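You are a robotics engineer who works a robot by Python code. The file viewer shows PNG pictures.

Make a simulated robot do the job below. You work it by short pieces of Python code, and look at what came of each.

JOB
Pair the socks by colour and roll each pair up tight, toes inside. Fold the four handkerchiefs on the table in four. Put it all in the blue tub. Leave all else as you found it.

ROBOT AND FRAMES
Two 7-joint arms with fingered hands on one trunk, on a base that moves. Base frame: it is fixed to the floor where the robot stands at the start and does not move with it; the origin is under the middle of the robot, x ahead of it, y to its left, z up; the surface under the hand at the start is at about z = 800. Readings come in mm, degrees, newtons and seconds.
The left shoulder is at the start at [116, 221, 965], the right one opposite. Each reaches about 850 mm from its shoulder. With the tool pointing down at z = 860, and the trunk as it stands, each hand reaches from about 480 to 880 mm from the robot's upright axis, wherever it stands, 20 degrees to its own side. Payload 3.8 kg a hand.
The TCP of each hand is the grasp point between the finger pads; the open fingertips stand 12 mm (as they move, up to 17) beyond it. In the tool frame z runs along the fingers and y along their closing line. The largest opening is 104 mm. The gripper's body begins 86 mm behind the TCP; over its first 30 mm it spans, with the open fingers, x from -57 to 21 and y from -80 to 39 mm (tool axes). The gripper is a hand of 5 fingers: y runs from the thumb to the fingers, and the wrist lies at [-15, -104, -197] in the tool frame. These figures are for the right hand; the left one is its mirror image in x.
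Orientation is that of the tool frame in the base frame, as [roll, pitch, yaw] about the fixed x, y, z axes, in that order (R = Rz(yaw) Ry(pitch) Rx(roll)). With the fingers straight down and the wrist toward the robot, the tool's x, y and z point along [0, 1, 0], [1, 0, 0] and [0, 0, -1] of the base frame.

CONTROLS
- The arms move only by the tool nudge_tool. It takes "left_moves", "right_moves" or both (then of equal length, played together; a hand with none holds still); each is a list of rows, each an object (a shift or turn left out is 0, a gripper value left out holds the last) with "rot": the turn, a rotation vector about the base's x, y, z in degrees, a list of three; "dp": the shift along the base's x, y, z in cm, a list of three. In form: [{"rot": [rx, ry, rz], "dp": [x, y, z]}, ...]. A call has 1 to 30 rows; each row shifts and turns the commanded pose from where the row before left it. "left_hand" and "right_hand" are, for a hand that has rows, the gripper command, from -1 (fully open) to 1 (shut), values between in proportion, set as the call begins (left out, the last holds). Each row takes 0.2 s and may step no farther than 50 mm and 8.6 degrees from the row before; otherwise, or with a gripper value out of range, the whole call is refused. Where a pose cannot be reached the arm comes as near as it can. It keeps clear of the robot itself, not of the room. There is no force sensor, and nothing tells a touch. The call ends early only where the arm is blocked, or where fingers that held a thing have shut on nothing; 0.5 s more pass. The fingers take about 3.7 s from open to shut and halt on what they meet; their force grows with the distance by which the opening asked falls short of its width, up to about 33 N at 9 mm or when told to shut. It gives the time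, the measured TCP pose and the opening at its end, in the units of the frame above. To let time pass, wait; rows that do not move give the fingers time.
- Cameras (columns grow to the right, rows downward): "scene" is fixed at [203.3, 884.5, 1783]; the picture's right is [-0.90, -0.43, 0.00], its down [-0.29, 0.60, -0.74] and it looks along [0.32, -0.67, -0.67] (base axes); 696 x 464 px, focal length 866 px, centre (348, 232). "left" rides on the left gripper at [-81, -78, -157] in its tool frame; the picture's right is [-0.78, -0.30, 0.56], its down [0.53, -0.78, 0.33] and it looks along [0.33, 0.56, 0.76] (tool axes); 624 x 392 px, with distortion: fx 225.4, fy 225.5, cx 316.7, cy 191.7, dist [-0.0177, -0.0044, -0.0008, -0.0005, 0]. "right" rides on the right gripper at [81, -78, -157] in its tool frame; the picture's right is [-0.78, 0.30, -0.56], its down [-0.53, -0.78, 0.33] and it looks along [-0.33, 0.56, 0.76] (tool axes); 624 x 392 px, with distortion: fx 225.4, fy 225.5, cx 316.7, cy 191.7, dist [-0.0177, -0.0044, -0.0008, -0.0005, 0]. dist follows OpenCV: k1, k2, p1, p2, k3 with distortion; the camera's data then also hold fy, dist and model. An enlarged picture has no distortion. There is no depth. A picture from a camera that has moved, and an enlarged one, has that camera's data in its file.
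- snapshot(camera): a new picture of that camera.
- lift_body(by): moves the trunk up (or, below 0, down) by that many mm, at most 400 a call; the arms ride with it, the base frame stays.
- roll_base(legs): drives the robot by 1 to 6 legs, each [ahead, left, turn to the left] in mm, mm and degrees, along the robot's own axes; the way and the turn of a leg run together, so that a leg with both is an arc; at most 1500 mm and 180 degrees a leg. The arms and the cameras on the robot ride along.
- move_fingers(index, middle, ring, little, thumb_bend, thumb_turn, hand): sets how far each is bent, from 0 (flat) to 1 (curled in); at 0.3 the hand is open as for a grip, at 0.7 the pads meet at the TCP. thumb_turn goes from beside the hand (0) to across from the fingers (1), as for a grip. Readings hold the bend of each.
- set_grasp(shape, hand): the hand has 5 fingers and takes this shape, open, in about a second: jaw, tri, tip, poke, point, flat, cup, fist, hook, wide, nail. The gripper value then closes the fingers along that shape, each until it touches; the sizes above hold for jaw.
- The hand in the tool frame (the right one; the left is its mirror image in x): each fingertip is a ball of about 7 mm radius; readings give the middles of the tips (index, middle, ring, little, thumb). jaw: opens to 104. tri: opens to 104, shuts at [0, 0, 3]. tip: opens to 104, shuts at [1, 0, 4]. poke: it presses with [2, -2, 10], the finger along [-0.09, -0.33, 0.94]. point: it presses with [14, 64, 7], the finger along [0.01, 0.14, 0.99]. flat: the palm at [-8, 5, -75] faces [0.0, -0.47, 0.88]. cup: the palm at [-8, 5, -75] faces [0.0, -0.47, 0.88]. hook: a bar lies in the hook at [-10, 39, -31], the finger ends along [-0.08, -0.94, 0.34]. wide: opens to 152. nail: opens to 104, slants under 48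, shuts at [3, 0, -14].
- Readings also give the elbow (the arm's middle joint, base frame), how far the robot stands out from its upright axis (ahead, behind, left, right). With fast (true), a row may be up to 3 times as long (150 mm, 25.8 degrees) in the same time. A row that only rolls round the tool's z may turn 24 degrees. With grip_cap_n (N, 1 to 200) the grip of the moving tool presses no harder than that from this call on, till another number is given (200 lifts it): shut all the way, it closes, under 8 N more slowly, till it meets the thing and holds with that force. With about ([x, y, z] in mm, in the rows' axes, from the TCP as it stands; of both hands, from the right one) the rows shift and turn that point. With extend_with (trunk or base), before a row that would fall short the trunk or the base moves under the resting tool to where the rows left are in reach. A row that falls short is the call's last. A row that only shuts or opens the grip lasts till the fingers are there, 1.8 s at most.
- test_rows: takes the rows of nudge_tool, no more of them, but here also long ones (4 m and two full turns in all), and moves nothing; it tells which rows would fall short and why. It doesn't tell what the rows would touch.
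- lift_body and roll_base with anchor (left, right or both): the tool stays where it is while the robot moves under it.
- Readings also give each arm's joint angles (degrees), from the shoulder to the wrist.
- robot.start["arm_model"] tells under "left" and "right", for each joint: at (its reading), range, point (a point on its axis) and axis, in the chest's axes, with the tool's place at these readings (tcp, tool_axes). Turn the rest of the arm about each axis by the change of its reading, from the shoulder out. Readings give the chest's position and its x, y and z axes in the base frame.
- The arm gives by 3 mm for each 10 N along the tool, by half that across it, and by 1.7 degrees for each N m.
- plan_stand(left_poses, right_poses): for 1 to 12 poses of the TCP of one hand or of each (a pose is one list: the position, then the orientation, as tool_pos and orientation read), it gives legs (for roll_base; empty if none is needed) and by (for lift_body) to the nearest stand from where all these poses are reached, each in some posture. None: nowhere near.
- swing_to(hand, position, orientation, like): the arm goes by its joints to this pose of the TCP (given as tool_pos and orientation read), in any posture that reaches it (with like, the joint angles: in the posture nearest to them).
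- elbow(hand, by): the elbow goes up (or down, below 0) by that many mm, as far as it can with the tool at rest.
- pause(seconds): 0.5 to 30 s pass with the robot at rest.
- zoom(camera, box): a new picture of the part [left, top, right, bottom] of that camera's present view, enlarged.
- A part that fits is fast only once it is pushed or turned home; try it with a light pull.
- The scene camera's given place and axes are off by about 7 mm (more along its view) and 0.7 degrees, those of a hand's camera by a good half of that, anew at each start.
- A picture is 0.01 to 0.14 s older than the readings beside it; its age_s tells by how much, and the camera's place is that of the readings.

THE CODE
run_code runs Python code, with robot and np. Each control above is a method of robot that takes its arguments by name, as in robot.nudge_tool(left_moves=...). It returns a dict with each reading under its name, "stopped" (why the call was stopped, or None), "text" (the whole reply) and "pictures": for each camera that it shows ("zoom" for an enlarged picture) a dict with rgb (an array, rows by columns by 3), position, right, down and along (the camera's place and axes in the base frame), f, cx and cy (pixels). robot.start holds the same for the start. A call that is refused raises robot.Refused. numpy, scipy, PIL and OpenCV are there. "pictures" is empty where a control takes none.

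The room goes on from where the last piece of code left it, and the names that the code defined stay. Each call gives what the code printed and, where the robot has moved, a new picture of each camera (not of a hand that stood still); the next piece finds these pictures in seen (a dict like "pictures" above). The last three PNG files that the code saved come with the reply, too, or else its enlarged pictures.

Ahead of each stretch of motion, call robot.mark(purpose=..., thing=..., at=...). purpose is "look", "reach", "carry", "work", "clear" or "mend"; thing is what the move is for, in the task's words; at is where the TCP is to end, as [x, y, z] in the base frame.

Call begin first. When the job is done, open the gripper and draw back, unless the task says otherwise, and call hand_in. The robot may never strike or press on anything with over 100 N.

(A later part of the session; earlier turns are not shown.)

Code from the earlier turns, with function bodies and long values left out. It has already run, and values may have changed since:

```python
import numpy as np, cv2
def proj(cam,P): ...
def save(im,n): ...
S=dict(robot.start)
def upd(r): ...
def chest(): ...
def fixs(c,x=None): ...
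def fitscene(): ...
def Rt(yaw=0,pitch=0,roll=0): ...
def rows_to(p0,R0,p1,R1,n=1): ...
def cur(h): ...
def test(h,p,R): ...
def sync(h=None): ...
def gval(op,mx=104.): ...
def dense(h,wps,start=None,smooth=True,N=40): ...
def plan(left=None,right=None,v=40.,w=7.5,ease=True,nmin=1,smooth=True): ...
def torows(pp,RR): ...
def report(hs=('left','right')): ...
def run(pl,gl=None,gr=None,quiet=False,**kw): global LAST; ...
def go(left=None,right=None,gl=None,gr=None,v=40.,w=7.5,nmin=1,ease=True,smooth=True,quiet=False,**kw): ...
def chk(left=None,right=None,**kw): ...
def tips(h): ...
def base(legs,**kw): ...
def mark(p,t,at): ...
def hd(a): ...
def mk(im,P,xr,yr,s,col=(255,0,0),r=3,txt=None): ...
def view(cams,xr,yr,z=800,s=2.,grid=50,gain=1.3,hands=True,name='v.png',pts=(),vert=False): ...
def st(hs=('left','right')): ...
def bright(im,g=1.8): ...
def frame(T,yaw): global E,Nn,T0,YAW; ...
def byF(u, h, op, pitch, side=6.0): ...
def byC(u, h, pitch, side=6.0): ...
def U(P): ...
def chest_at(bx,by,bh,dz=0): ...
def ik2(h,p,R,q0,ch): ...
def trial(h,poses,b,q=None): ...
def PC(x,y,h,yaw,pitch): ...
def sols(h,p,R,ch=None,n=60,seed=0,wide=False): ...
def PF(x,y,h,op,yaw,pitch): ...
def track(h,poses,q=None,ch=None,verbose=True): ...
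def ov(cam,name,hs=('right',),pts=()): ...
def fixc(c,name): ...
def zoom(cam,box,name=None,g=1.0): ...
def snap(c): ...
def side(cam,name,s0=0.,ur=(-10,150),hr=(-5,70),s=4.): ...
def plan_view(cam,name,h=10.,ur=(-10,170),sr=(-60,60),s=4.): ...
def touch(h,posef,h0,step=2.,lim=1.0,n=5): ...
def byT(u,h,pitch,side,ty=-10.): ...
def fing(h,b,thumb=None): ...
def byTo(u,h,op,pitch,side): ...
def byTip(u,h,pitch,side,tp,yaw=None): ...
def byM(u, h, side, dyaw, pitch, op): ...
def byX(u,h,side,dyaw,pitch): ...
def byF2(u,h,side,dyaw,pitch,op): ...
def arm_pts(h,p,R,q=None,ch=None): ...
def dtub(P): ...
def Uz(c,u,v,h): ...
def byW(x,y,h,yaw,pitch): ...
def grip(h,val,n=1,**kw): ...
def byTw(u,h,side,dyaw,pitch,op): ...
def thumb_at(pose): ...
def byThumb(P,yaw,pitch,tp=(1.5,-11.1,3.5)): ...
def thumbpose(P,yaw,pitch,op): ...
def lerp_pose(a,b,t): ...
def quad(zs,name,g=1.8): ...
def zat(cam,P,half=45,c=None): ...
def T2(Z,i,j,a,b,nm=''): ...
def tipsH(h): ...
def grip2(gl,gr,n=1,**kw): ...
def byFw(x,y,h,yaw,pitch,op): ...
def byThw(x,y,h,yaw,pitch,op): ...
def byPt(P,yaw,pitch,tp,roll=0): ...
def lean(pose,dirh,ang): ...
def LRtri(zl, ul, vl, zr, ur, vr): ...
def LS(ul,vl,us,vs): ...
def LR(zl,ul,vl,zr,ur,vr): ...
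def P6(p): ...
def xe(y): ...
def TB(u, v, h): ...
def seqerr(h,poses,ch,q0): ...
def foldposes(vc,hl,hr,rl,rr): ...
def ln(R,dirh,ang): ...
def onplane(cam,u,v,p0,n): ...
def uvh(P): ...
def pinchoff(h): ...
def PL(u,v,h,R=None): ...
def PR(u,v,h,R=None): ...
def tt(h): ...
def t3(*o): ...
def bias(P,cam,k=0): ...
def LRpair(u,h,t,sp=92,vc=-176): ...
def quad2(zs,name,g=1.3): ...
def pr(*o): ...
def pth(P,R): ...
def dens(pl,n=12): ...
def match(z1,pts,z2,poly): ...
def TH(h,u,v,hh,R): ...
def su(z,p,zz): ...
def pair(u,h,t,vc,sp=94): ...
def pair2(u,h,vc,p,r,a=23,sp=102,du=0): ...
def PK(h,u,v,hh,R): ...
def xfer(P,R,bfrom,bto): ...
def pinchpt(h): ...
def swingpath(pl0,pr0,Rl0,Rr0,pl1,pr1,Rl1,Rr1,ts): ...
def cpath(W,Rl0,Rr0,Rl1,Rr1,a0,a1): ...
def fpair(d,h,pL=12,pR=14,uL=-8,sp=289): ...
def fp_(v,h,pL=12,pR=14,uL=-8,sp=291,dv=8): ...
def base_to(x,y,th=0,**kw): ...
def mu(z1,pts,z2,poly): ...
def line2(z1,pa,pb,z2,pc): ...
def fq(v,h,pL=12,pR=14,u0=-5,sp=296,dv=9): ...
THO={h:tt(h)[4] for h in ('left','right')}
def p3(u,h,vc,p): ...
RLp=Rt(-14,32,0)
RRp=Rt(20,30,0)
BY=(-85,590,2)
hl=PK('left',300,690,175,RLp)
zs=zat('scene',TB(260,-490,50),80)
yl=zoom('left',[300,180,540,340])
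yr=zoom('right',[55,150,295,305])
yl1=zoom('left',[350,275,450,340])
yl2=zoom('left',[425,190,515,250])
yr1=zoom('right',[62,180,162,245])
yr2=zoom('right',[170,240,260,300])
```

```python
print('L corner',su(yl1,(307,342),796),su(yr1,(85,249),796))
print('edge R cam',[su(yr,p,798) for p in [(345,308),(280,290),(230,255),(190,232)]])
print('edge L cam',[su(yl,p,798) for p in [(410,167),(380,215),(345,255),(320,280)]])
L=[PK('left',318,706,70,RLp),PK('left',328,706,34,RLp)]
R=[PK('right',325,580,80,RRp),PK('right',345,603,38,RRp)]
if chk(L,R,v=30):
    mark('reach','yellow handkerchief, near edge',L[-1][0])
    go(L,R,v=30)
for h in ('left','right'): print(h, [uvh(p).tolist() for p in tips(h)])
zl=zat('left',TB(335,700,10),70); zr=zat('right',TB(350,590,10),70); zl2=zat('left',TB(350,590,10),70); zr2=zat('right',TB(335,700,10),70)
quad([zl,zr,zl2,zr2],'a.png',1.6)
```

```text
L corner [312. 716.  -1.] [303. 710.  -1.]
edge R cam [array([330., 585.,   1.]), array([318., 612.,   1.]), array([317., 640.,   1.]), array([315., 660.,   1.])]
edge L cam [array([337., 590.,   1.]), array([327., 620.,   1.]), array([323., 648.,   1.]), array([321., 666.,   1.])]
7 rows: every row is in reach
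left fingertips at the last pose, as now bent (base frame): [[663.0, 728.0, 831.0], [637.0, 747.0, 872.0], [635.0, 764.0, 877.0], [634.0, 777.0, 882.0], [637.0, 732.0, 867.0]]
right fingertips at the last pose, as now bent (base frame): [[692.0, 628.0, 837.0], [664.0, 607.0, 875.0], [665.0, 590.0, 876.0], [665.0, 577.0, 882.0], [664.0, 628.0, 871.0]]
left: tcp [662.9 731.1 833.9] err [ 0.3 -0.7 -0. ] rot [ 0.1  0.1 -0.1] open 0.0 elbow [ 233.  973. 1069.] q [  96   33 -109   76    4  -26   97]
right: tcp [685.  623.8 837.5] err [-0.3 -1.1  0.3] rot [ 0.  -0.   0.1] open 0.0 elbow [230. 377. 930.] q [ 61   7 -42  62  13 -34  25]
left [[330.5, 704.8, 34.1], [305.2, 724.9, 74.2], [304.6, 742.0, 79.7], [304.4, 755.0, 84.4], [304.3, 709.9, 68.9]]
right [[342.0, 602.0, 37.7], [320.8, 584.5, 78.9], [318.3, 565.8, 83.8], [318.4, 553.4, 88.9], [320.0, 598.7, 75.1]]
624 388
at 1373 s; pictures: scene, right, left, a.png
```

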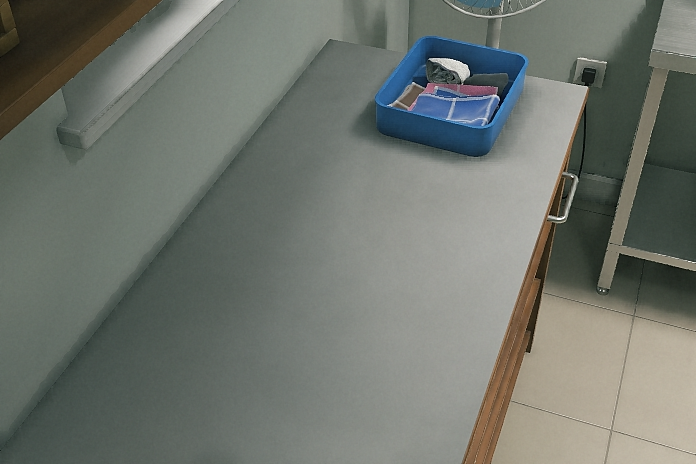

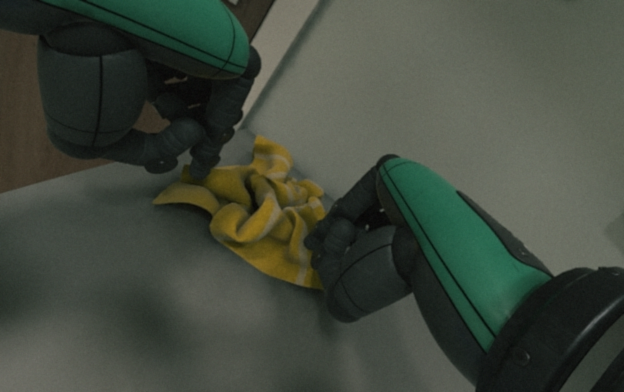

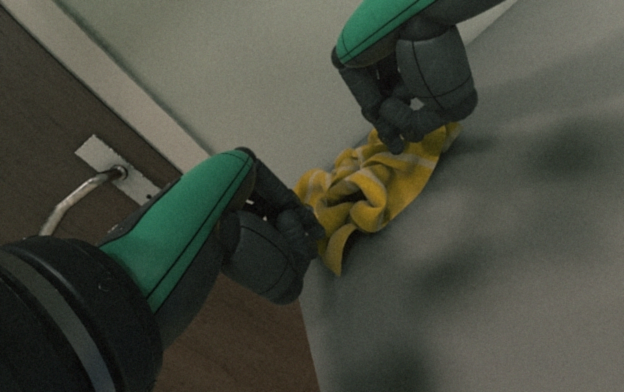

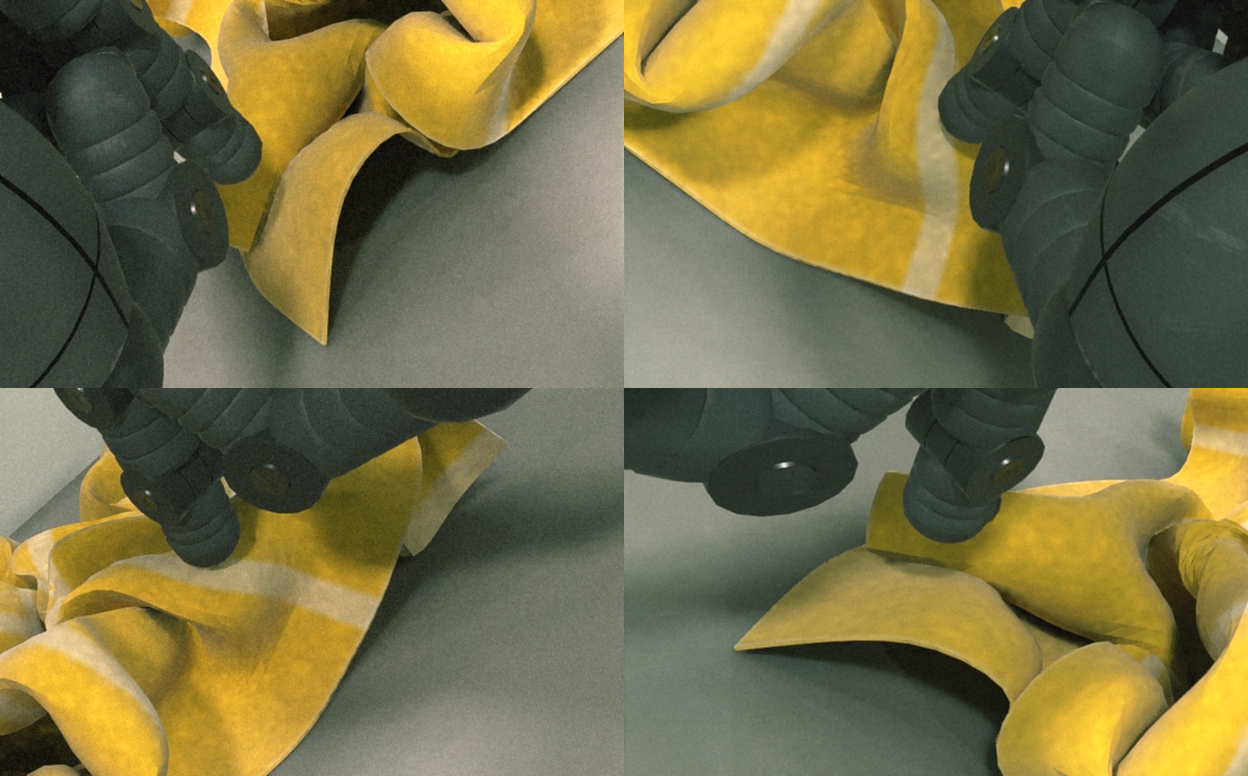

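```python
print('L corner',su(zl,(325,345),796),su(zr2,(112,261),796),t3((zl,325,345),(zr2,112,261)))
print('L side end',t3((zl,243,252),(zr2,241,160)),'arch',t3((zl,415,130),(zr2,385,310)))
print('Ltip seen',t3((zl,232,152),(zr2,326,118)),'Rtip seen',t3((zl2,205,146),(zr,350,108)))
print('stripe',su(zr,(298,296),797),su(zl2,(372,225),797),t3((zr,298,296),(zl2,372,225)))
print('edge',[su(zr,p,797) for p in [(220,275),(140,245),(70,195),(0,150)]],[su(zl2,p,797) for p in [(350,275),(320,330),(275,385)]])
for u,v in [(328,706),(332,704),(338,606),(338,612)]:
    print(u,v,[np.round(proj(z,TB(u,v,0))) for z in ((zl,zr2) if v>650 else (zr,zl2))])
```

```text
L corner [312. 715.  -1.] [304. 711.  -1.] (array([302.1, 710.8,   4.6]), np.float64(2.8))
L side end (array([331.7, 716.1,  10.6]), np.float64(3.2)) arch (array([316. , 674.3,  17.9]), np.float64(1.6))
Ltip seen (array([323.4, 702.5,  35.3]), np.float64(1.9)) Rtip seen (array([350.9, 600.2,  33.4]), np.float64(2.5))
stripe [335. 582.   0.] [341. 586.   0.] (array([340.6, 582.8,  -2. ]), np.float64(3.4))
edge [array([326., 598.,   0.]), array([320., 614.,   0.]), array([319., 630.,   0.]), array([317., 645.,   0.])] [array([333., 599.,   0.]), array([326., 613.,   0.]), array([322., 628.,   0.])]
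328 706 [array([332., 263.]), array([246., 224.])]
332 704 [array([333., 246.]), array([270., 223.])]
338 606 [array([209., 210.]), array([309., 292.])]
338 612 [array([186., 191.]), array([288., 310.])]
at 1373 s; pictures: none, as the robot has not moved
```

```python
L=[PK('left',331,701.5,14,RLp),PK('left',331,701.5,1.5,RLp)]
R=[PK('right',340,610,14,RRp),PK('right',340,610,-0.7,RRp)]
go(L,R,v=12)
for h in ('left','right'): print(h, uvh(tips(h)[0]))
zl=zat('left',TB(335,700,10),60); zr=zat('right',TB(345,600,10),60); zl2=zat('left',TB(350,590,10),60); zr2=zat('right',TB(335,700,10),60)
quad([zl,zr,zl2,zr2],'a.png',1.6)
```

```text
left: tcp [665.3 727.4 804.4] err [-0.7 -0.2  3. ] rot [ 0.1 -0.1 -0. ] open 0.0 elbow [ 235.  962. 1047.] q [  91   31 -107   72   -2  -25  101]
right: tcp [678.9 630.8 801.9] err [-0.9 -0.7  3.4] rot [ 0.1 -0.3  0.1] open 0.0 elbow [222. 387. 919.] q [ 59   5 -42  58   8 -30  26]
left [332.3 700.5   4.9]
right [337.3 609.7   2.9]
624 388
at 1374 s; pictures: scene, right, left, a.png
```

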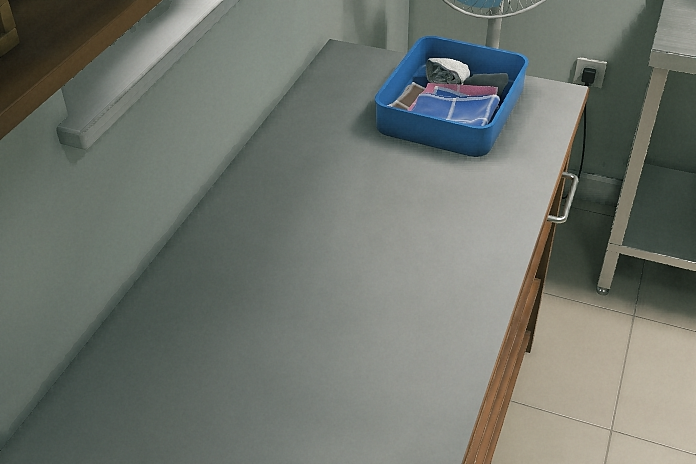

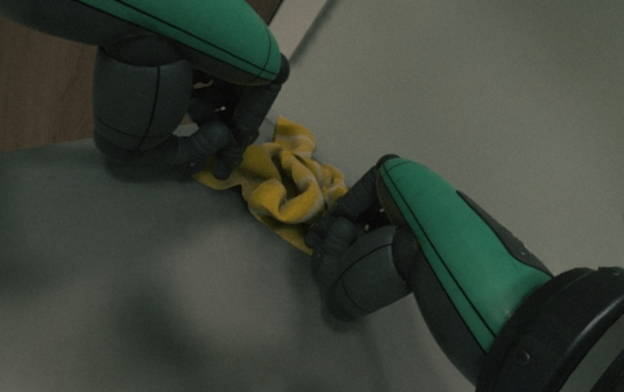

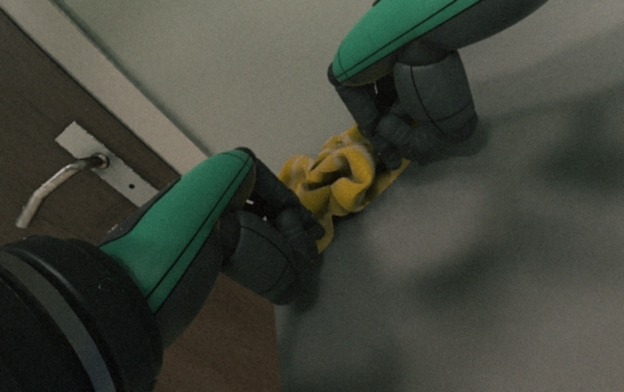

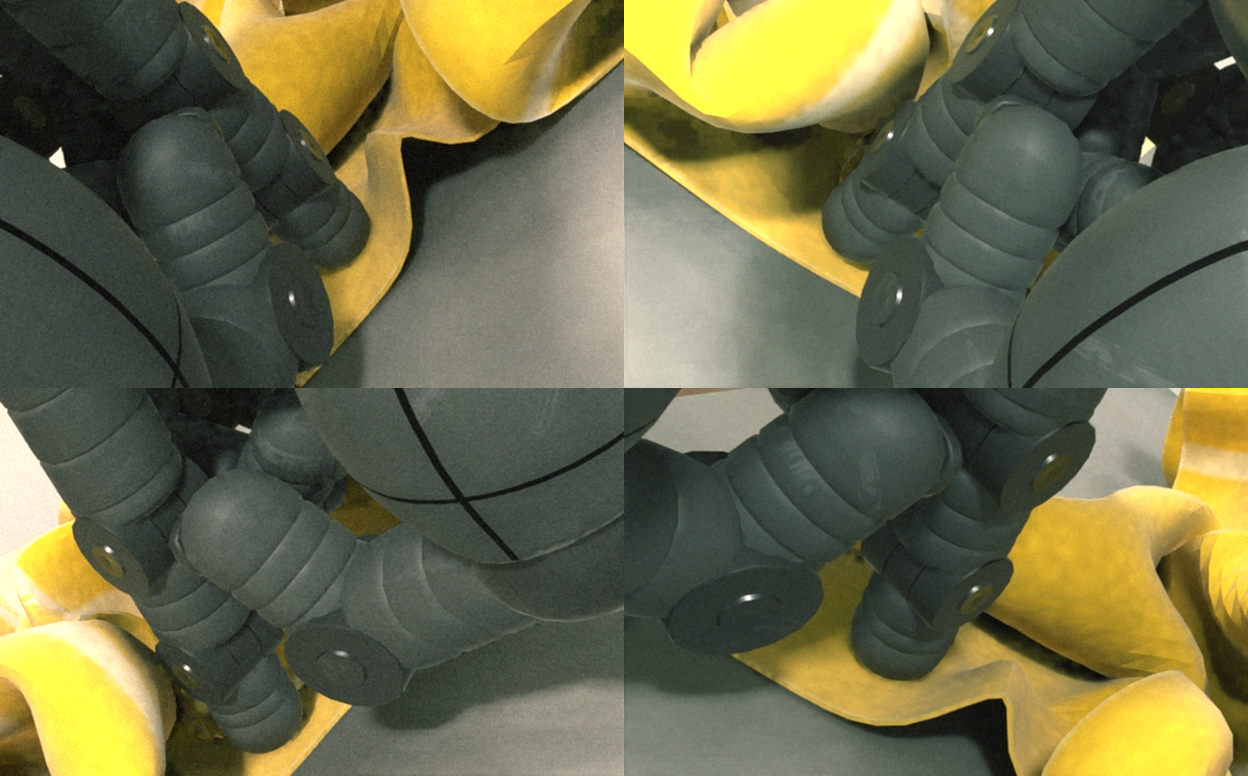

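```python
L=[PK('left',u,v,1.5,RLp) for u,v in [(280,703),(200,700),(115,694)]]
R=[PK('right',u,v,-0.7,RRp) for u,v in [(282,604),(200,566),(115,524)]]
if chk(L,R,v=20):
    mark('work','yellow handkerchief, draw it out toward the table edge',L[-1][0])
    go(L,R,v=20)
for h in ('left','right'): print(h, uvh(tips(h)[0]))
zl=zat('left',TB(190,540,10),130); zr=zat('right',TB(190,620,10),130); 
quad([zl,zr],'a.png',1.6)
```

```text
14 rows: every row is in reach
left fingertips at the last pose, as now bent (base frame): [[453.0, 702.0, 800.0], [426.0, 720.0, 839.0], [423.0, 737.0, 845.0], [422.0, 750.0, 849.0], [425.0, 705.0, 834.0]]
right fingertips at the last pose, as now bent (base frame): [[462.0, 532.0, 796.0], [438.0, 512.0, 837.0], [438.0, 494.0, 843.0], [439.0, 482.0, 847.0], [437.0, 527.0, 833.0]]
left: tcp [451.4 704.6 803.5] err [ 0.3 -0.   2.1] rot [ 0.  -0.2 -0. ] open 0.0 elbow [ 162. 1051. 1042.] q [  87   53 -110  123  -14  -57  101]
right: tcp [460.7 530.5 800.9] err [-0.8  1.1  2.4] rot [ 0.4 -0.2 -0. ] open 0.0 elbow [ 50. 230. 860.] q [ 18  36 -32 122   1 -45  37]
left [115.  693.6   3.9]
right [115.  525.3   1.8]
624 388
at 1378 s; pictures: scene, right, left, a.png
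```

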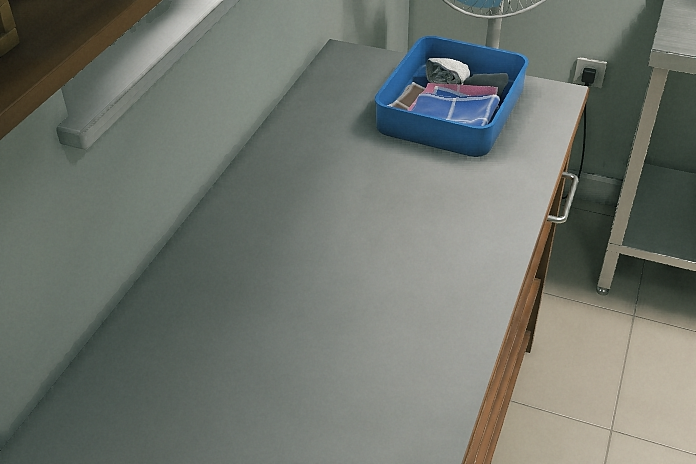

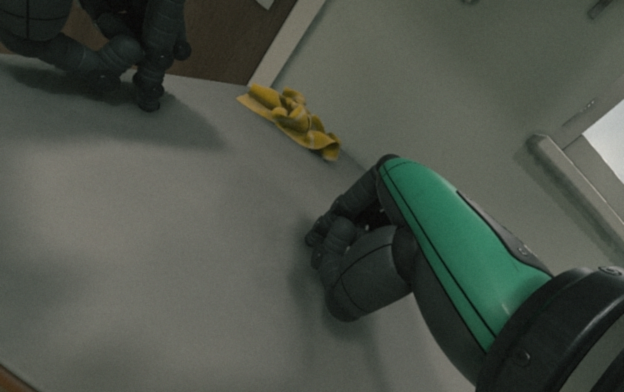

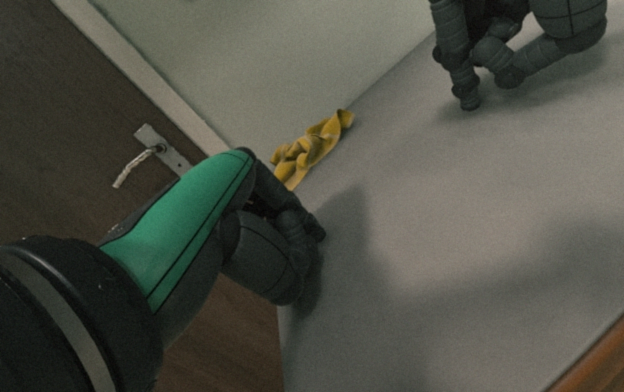

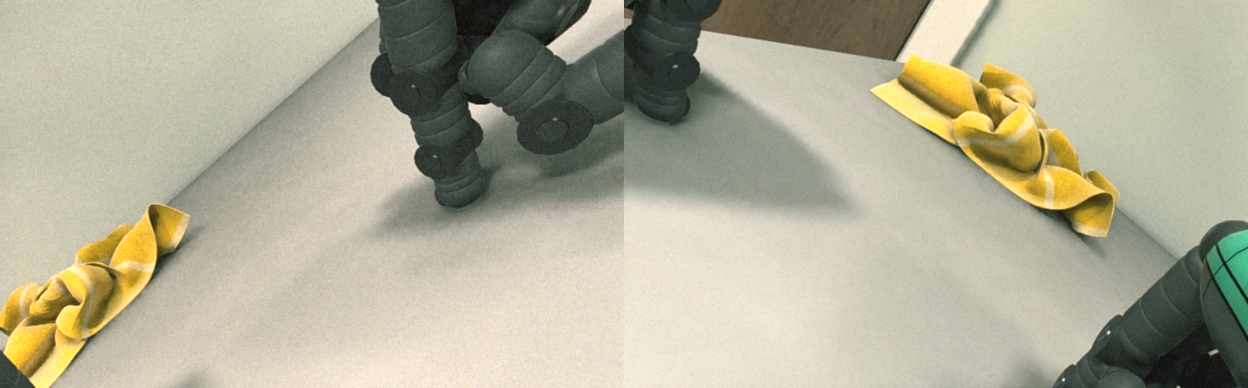

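```python
zl=zat('left',TB(340,620,10),60); zr=zat('right',TB(340,620,10),70)
save(bright(zl['rgb'],1.5),'a.png'); save(bright(zr['rgb'],1.5),'b.png')
cr=snap('right'); cl=snap('left')
print([su(cr,p,797) for p in [(237,99),(273,122),(307,150),(336,161)]])
print([su(cl,p,797) for p in [(292,190),(307,172),(337,145),(350,125)]])
```

```text
[array([275., 710.,   0.]), array([307., 658.,   0.]), array([314., 589.,   0.]), array([391., 537.,   0.])]
[array([279., 705.,   0.]), array([300., 670.,   0.]), array([301., 606.,   0.]), array([345., 559.,   0.])]
at 1378 s; pictures: a.png, b.png
```

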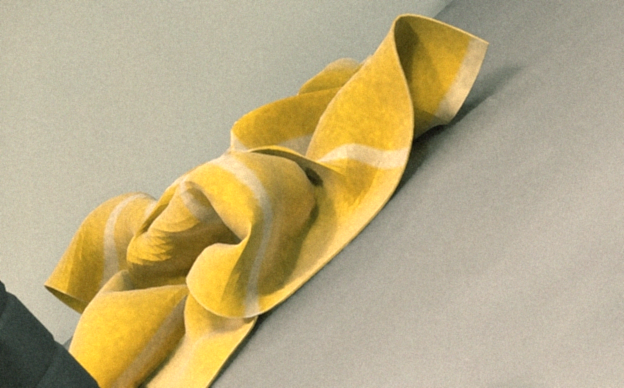

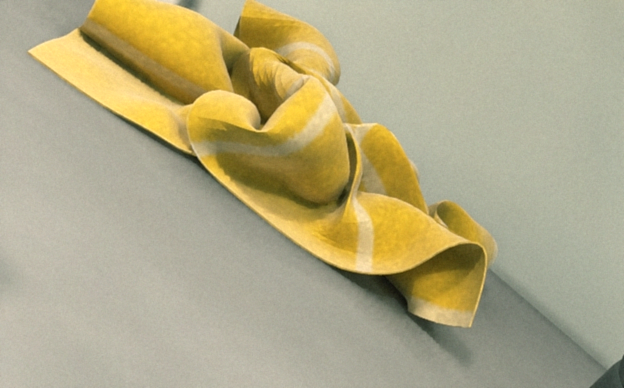

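```python
print(S['chest position'],S['chest axes'],S['trunk travel left (down, up)'])
L=[PK('left',135,696,35,RLp),PK('left',230,700,50,RLp),PK('left',285,697,36,RLp)]
R=[PK('right',135,535,35,RRp),PK('right',230,570,55,RRp),PK('right',290,590,45,RRp)]
if chk(L,R,v=35):
    mark('mend','yellow handkerchief, near edge',L[-1][0])
    go(L,R,v=35)
print(S['chest position'],S['chest axes'],S['trunk travel left (down, up)'])
zl=zat('left',TB(310,690,10),75); zr=zat('right',TB(335,600,15),80); zl2=zat('left',TB(340,570,15),70); zr2=zat('right',TB(310,690,10),70)
quad([zl,zr,zl2,zr2],'a.png',1.6)
```

```text
[-53.9, 607.3, 1108.3] [[0.9805, 0.0279, -0.1943], [-0.0285, 0.9996, -0.0003], [0.1942, 0.0058, 0.9809]] [-183.0, 273.0]
7 rows: every row is in reach
left fingertips at the last pose, as now bent (base frame): [[619.0, 717.0, 833.0], [595.0, 735.0, 874.0], [592.0, 752.0, 879.0], [591.0, 765.0, 884.0], [595.0, 720.0, 869.0]]
right fingertips at the last pose, as now bent (base frame): [[633.0, 610.0, 842.0], [608.0, 591.0, 883.0], [608.0, 573.0, 889.0], [608.0, 560.0, 893.0], [607.0, 605.0, 878.0]]
left: tcp [621.3 719.2 835.9] err [ 0.9 -0.6 -0. ] rot [ 0.1 -0.  -0. ] open 0.0 elbow [ 217.  996. 1064.] q [  95   39 -106   89    3  -34   95]
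right: tcp [631.1 608.1 845. ] err [-0.2  0.1  0.8] rot [0.1 0.1 0.1] open 0.0 elbow [197. 341. 896.] q [ 52  14 -40  82  10 -43  27]
[-53.5, 607.0, 1108.3] [[0.9805, 0.0279, -0.1946], [-0.0284, 0.9996, 0.0], [0.1946, 0.0055, 0.9809]] [-183.0, 273.0]
624 388
at 1380 s; pictures: scene, right, left, a.png
```

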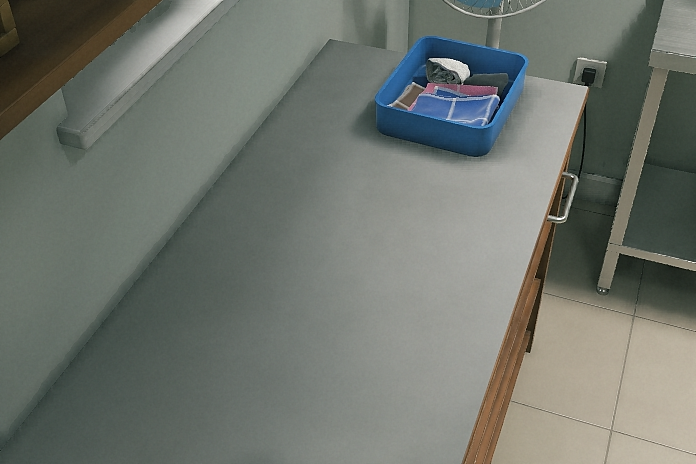

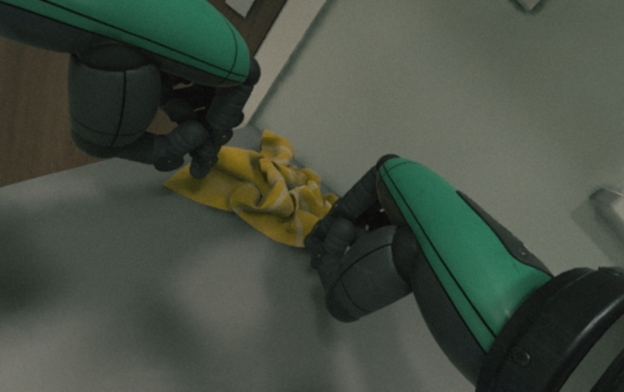

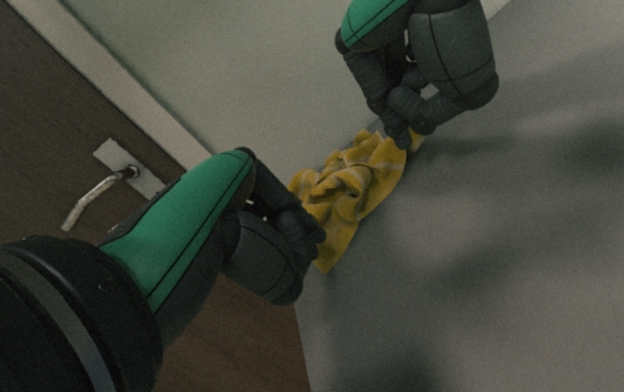

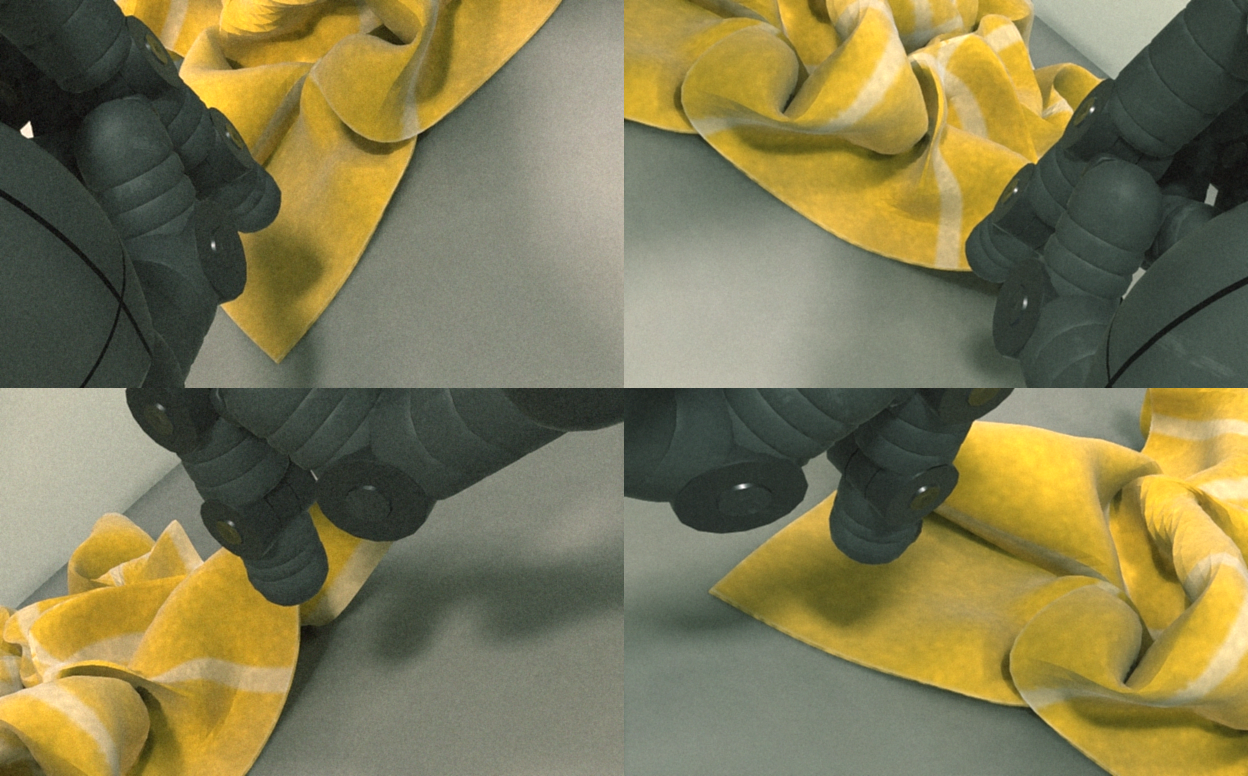

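```python
print('L',[su(zl,p,797) for p in [(277,363),(330,300),(380,230),(415,150),(220,305)]])
print('L by R',[su(zr2,p,797) for p in [(86,204),(200,262),(330,305),(405,320),(160,140),(210,103),(310,125),(440,190)]])
print('R',[su(zr,p,797) for p in [(321,268),(230,248),(140,190),(75,135),(200,165),(270,170),(290,215)]])
print('R by L',[su(zl2,p,797) for p in [(288,292),(265,355),(245,388)]], t3((zr,321,268),(zl2,288,292)))
yl0=zat('left',TB(460,720,20),50); yr0=zat('right',TB(460,720,20),50)
quad([yl0,yr0],'a.png',1.6)
```

```text
L [array([284., 718.,   0.]), array([289., 701.,   0.]), array([296., 683.,   0.]), array([312., 665.,   0.]), array([316., 727.,   0.])]
L by R [array([276., 714.,   0.]), array([283., 693.,   0.]), array([297., 671.,   0.]), array([309., 658.,   0.]), array([303., 722.,   0.]), array([324., 727.,   0.]), array([343., 712.,   0.]), array([358., 680.,   0.])]
R [array([332., 584.,   0.]), array([313., 609.,   0.]), array([308., 637.,   0.]), array([309., 658.,   0.]), array([333., 629.,   0.]), array([353., 612.,   0.]), array([342., 600.,   0.])]
R by L [array([338., 588.,   0.]), array([323., 606.,   0.]), array([318., 615.,   0.])] (array([341.1, 584.3,  -4. ]), np.float64(2.8))
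624 388
at 1380 s; pictures: a.png
```

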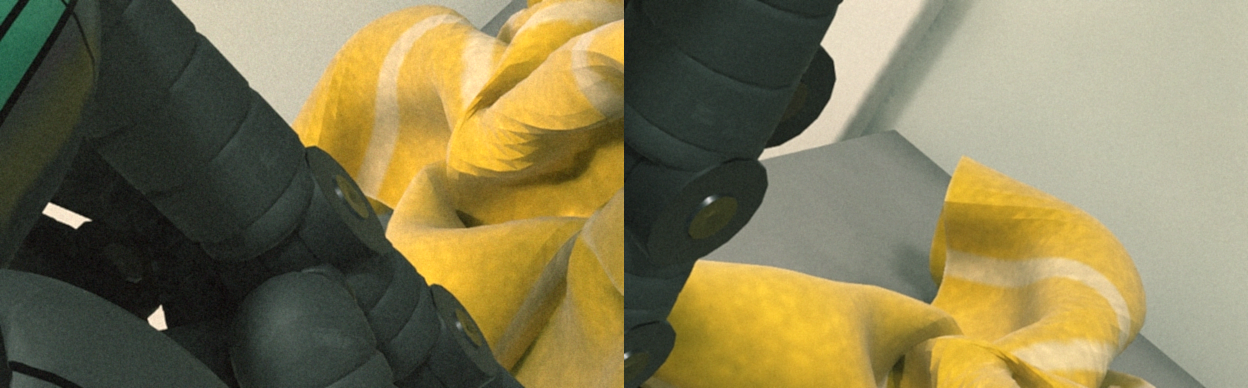

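```python
L=[PK('left',308,699,22,RLp),PK('left',316,699,12,RLp),PK('left',316,699,3.2,RLp)]
R=[PK('right',325,612,28,RRp),PK('right',337,617,12,RRp),PK('right',337,617,-1.2,RRp)]
go(L,R,v=14)
def edgepics(n='a.png'):
    global zl,zr,zl2,zr2
    pl,prr=tips('left')[0],tips('right')[0]
    zl=zat('left',pl,60); zr=zat('right',prr,60); zl2=zat('left',prr,60); zr2=zat('right',pl,60)
    quad([zl,zr,zl2,zr2],n,1.6)
    for h in ('left','right'): print(h, uvh(tips(h)[0]))
edgepics('a.png'); A0=(zl,zr,zl2,zr2)
```

```text
left: tcp [650.3 723.5 804.6] err [-0.9 -0.5  1.5] rot [ 0.  -0.2 -0. ] open 0.0 elbow [ 227.  973. 1039.] q [  89   33 -103   76   -2  -28   97]
right: tcp [675.5 639.3 801.5] err [-0.8  1.   3.5] rot [ 0.1 -0.4  0.2] open 0.0 elbow [219. 393. 916.] q [ 58   4 -41  59   7 -30  26]
624 388
left [314.2 699.    4.7]
right [336.3 617.2   2.5]
at 1382 s; pictures: scene, right, left, a.png
```

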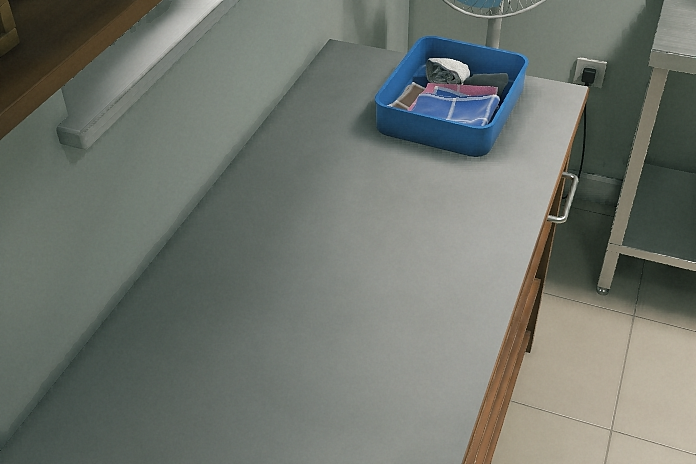

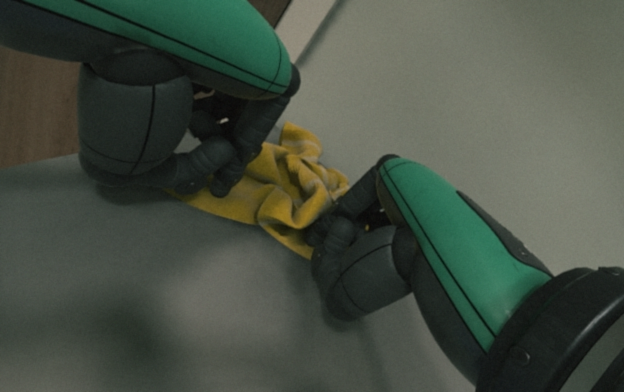

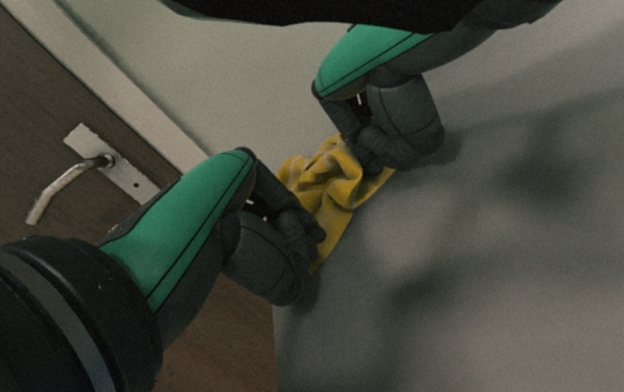

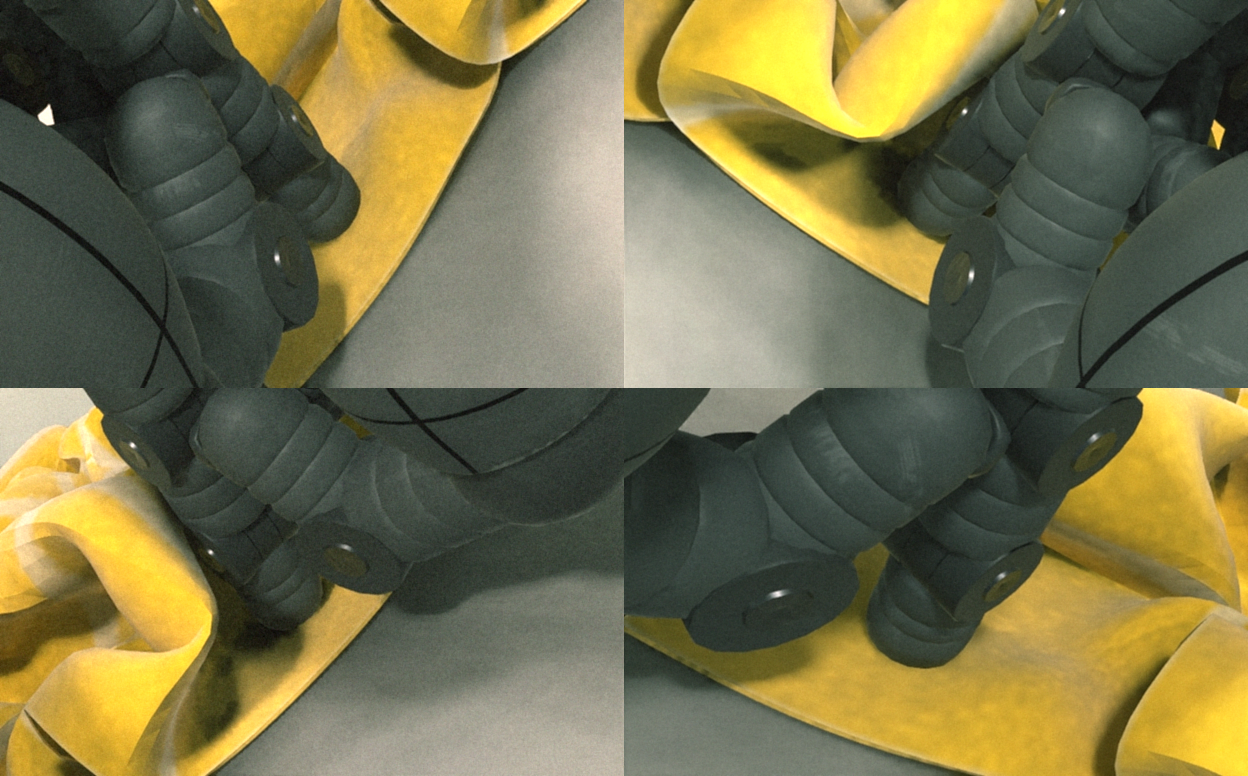

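```python
mark('work','yellow handkerchief, draw it toward the table edge',PK('left',286,699,3,RLp)[0])
go([PK('left',286,699,3.0,RLp)],[PK('right',307,612,-1.2,RRp)],v=16,ease=False)
edgepics('a.png')
```

```text
left: tcp [621.3 721.4 803.1] err [ 0.  -0.4  0.2] rot [ 0.1 -0.2 -0. ] open 0.0 elbow [ 216.  992. 1041.] q [  89   38 -104   85   -4  -32   98]
right: tcp [647.9 631.3 801.3] err [1.2 0.1 3.3] rot [ 0.3 -0.4 -0. ] open 0.0 elbow [201. 370. 896.] q [ 52   8 -41  70   4 -35  29]
624 388
left [291.8 696.9   4.6]
right [311.3 612.8   2.7]
at 1383 s; pictures: scene, right, left, a.png
```

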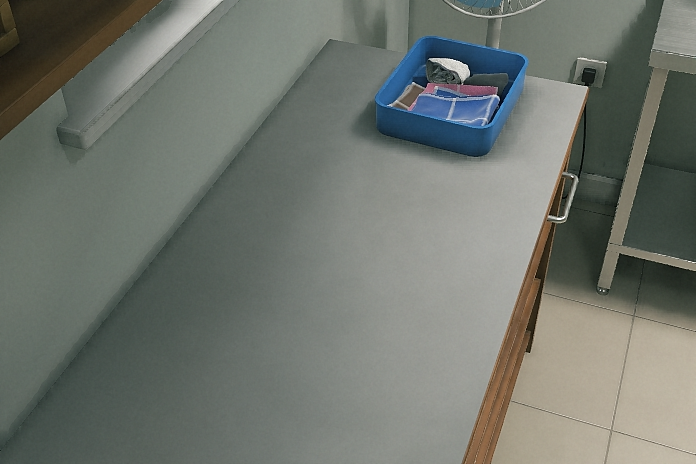

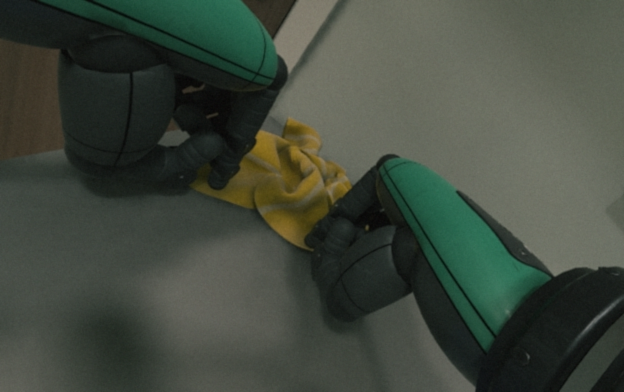

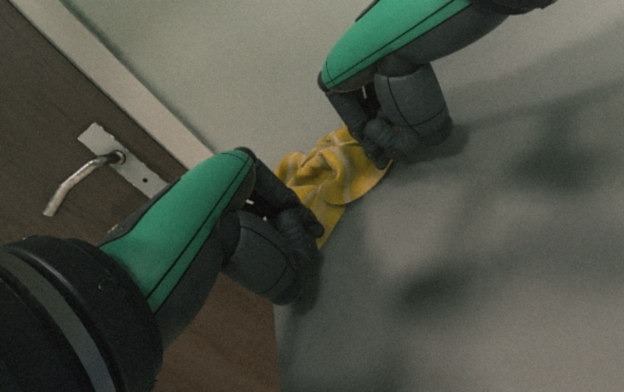

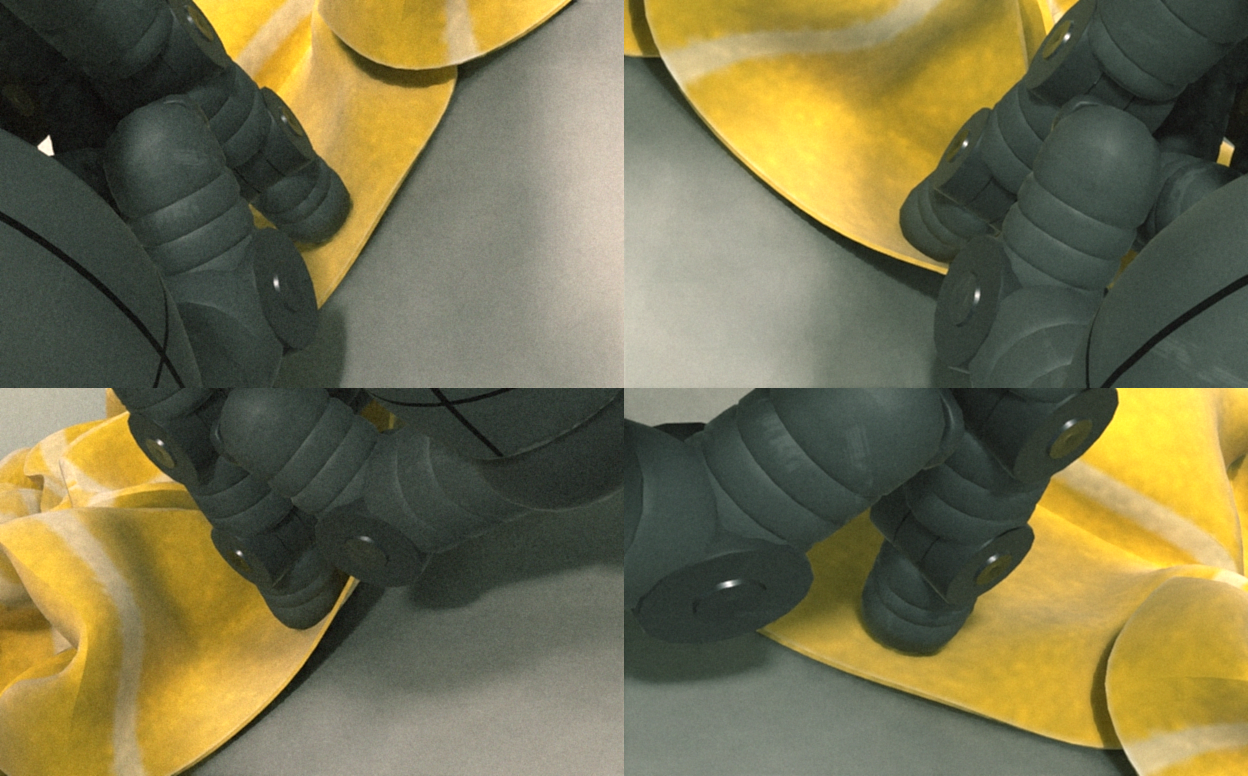

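```python
print('L before',[su(A0[0],p,797) for p in [(420,230),(375,297),(330,355)]])
print('L after',[su(zl,p,797) for p in [(410,175),(365,243),(325,300)]])
print('R before',[su(A0[1],p,797) for p in [(150,205),(230,265),(300,303)]])
print('R after',[su(zr,p,797) for p in [(150,188),(230,242),(315,274)]])
```

```text
L before [array([294., 688.,   0.]), array([289., 698.,   0.]), array([285., 708.,   0.])]
L after [array([284., 682.,   0.]), array([278., 694.,   0.]), array([272., 704.,   0.])]
R before [array([310., 639.,   0.]), array([311., 625.,   0.]), array([315., 612.,   0.])]
R after [array([288., 636.,   0.]), array([290., 622.,   0.]), array([298., 607.,   0.])]
at 1383 s; pictures: none, as the robot has not moved
```

```python
print(THO)
RLy=Rt(-25,30,0); RRy=Rt(8,30,0)
L=[PK('left',288,697,28,RLp),TH('left',215,700,70,RLy)]
R=[PK('right',303,610,30,RRp),TH('right',255,545,52,RRy)]
if chk(L,R,v=28):
    mark('reach','yellow handkerchief, right corner',R[-1][0])
    go(L,R,v=28)
    for h in ('right','left'):
        upd(robot.set_grasp(shape='jaw',hand=h))
        upd(robot.move_fingers(hand=h,thumb_bend=.62,thumb_turn=1.0))
for h in ('left','right'): print(h, [uvh(p).tolist() for p in tips(h)])
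zl2=zat('left',TB(345,560,20),55); zr=zat('right',TB(345,560,20),70)
zl=zat('left',TB(350,620,20),110); zr2=zat('right',TB(350,620,20),110)
quad([zl2,zr,zl,zr2],'a.png',1.6)
```

```text
{'left': array([  0.6, -17.7,   3.2]), 'right': array([ -0.1, -18.1,   3.7])}
6 rows: every row is in reach
left fingertips at the last pose, as now bent (base frame): [[564.0, 706.0, 876.0], [541.0, 728.0, 917.0], [541.0, 746.0, 923.0], [543.0, 758.0, 927.0], [537.0, 714.0, 912.0]]
right fingertips at the last pose, as now bent (base frame): [[614.0, 567.0, 858.0], [588.0, 553.0, 900.0], [584.0, 536.0, 905.0], [582.0, 523.0, 910.0], [590.0, 568.0, 895.0]]
left: tcp [561.4 708.8 878.3] err [-0.  -0.2 -0.3] rot [ 0.2 -0.2  0.1] open 0.0 elbow [ 188. 1035. 1101.] q [ 104   48 -110  104   12  -28   85]
right: tcp [614.3 565.2 861.6] err [ 0.3 -0.1  0.3] rot [ 0.2  0.  -0.1] open 0.0 elbow [180. 331. 883.] q [ 47  16 -37  92  -3 -55  38]
left [[270.0, 662.4, 109.3], [278.8, 676.1, 107.5], [286.3, 691.0, 111.0], [281.8, 710.6, 126.3], [209.2, 703.1, 65.4]]
right [[319.5, 555.7, 90.7], [322.9, 538.4, 90.4], [320.8, 520.8, 93.7], [311.0, 505.6, 108.8], [254.8, 545.2, 52.3]]
624 388
at 1389 s; pictures: scene, right, left, a.png
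```

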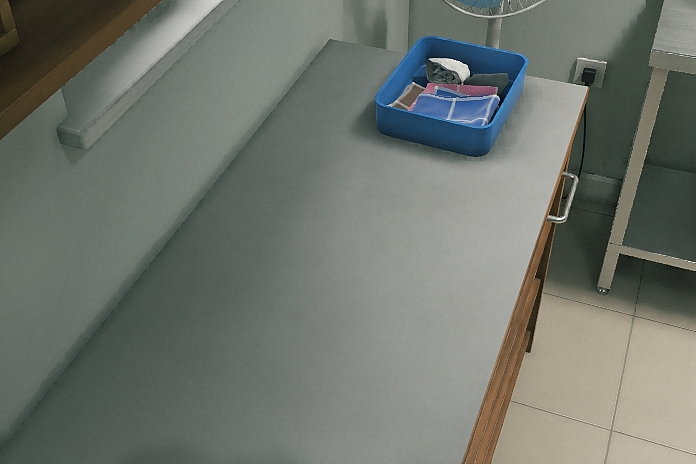

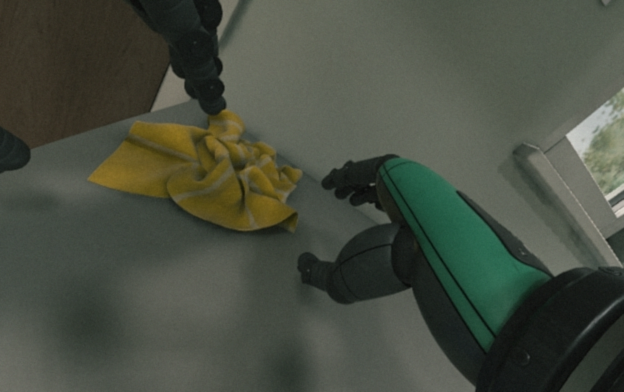

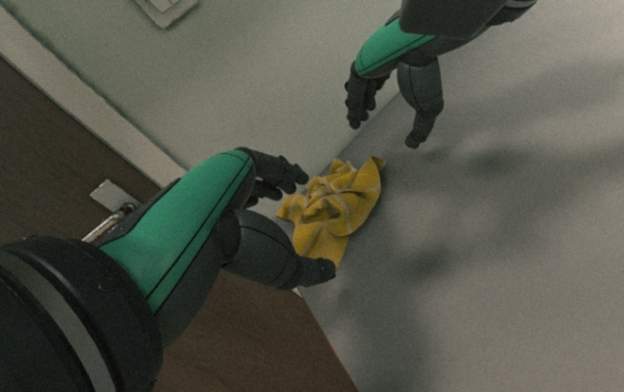

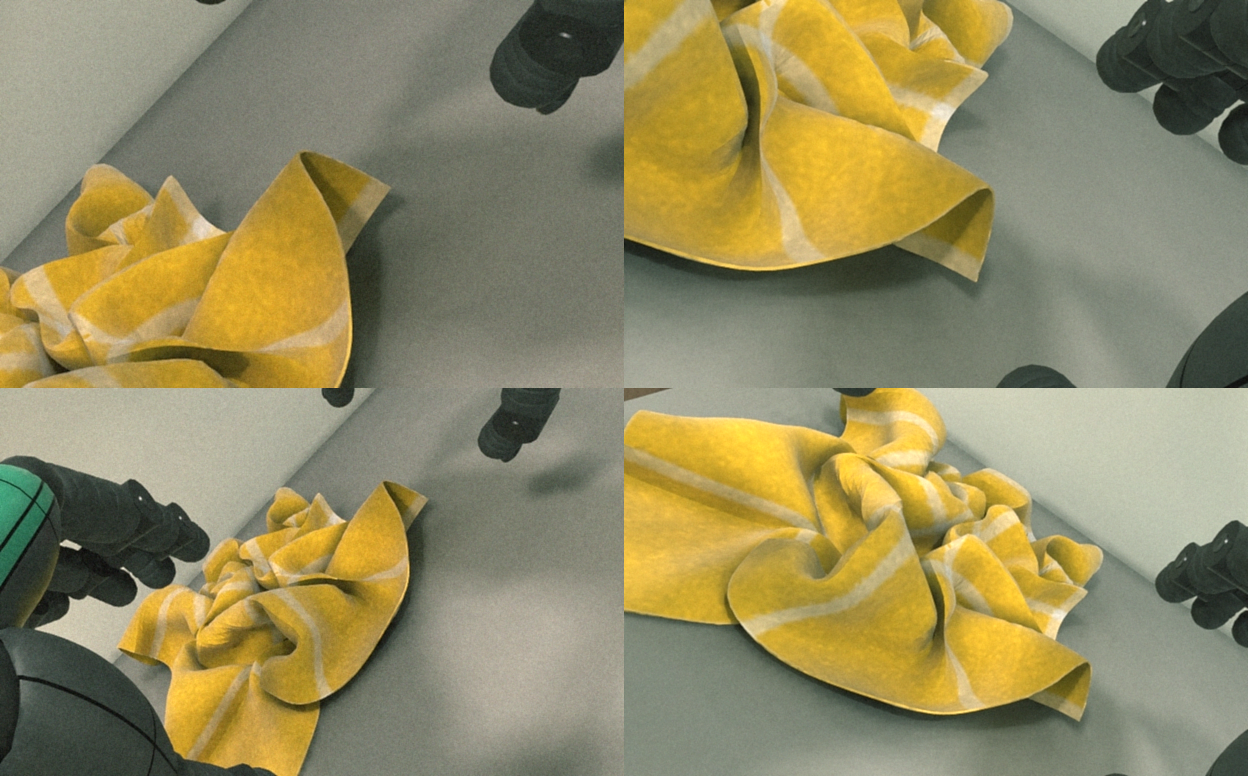

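```python
print(S['left_bend'],S['right_bend'])
print('apex',t3((zl2,303,152),(zr,364,187)),'corner',t3((zl2,390,187),(zr,354,282)),'stripe',t3((zl2,350,318),(zr,182,263)))
print('corner on table',su(zl2,(390,187),797),su(zr,(354,282),797))
print('under edge',[su(zr,p,797) for p in [(310,263),(272,246)]],[su(zl2,p,797) for p in [(365,225),(345,255)]])
print('edge',mu(zr,[(330,207),(290,234),(240,253)],zl2,[(303,155),(318,190),(337,228),(347,270),(351,320)]))
cr=snap('right'); cl=snap('left')
print('thumb', t3((cr,*proj(cr,tips('right')[4])),(zl2,522,74)), uvh(tips('right')[4]))
print(uvh(zr['position']),uvh(zl2['position']))
```

```text
[0.31, 0.3, 0.3, 0.31, 0.61, 1.0] [0.31, 0.3, 0.3, 0.3, 0.62, 1.0]
apex (array([356.6, 548.4,  25.3]), np.float64(0.9)) corner (array([362.2, 529.3,  -7. ]), np.float64(2.2)) stripe (array([315.5, 582.8,   3.6]), np.float64(2.0))
corner on table [354. 536.   0.] [349. 532.   0.]
under edge [array([346., 548.,   0.]), array([343., 560.,   0.])] [array([350., 550.,   0.]), array([347., 562.,   0.])]
edge [([365.0, 549.0, 7.0], 0.0), ([372.0, 550.0, -14.0], 0.0), ([389.0, 554.0, -44.0], 0.1)]
thumb (array([264.8, 541.9,  46.2]), np.float64(2.3)) [254.8 545.2  52.3]
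[119.8 619.9 165.5] [ 58.  689.7 175.3]
at 1389 s; pictures: none, as the robot has not moved
```

```python
RG=Rt(15,20,50)
R=[TH('right',290,505,45,Rt(12,24,30)),TH('right',330,508,22,RG)]
if chk(None,R,v=25):
    mark('reach','yellow handkerchief, right corner',R[-1][0])
    go(None,R,v=25)
for h in ('right',): print(h, [uvh(p).tolist() for p in tips(h)])
zr_old,zl2_old=zr,zl2
zl2=zat('left',TB(345,540,15),45); zr=zat('right',TB(345,545,15),60)
quad([zl2,zr],'a.png',1.6); print(uvh(zr['position']))
```

```text
9 rows: right hand would fall short: row 8, 9 (row 8: the arm is stretched; short by 3.0 mm and 1.0 degrees; the last pose is in reach with the trunk moved by -100.0 mm; with extend_with the robot looks for a place from which the rows are in reach)
right fingertips at the last pose, as now bent (base frame): [[744.0, 553.0, 850.0], [752.0, 544.0, 837.0], [759.0, 532.0, 828.0], [763.0, 508.0, 828.0], [677.0, 531.0, 820.0]]
right [[319.5, 555.7, 90.7], [322.9, 538.4, 90.4], [320.8, 520.8, 93.7], [311.0, 505.6, 108.8], [254.8, 545.2, 52.3]]
624 388
[119.8 619.9 165.5]
at 1389 s; pictures: scene, a.png
```

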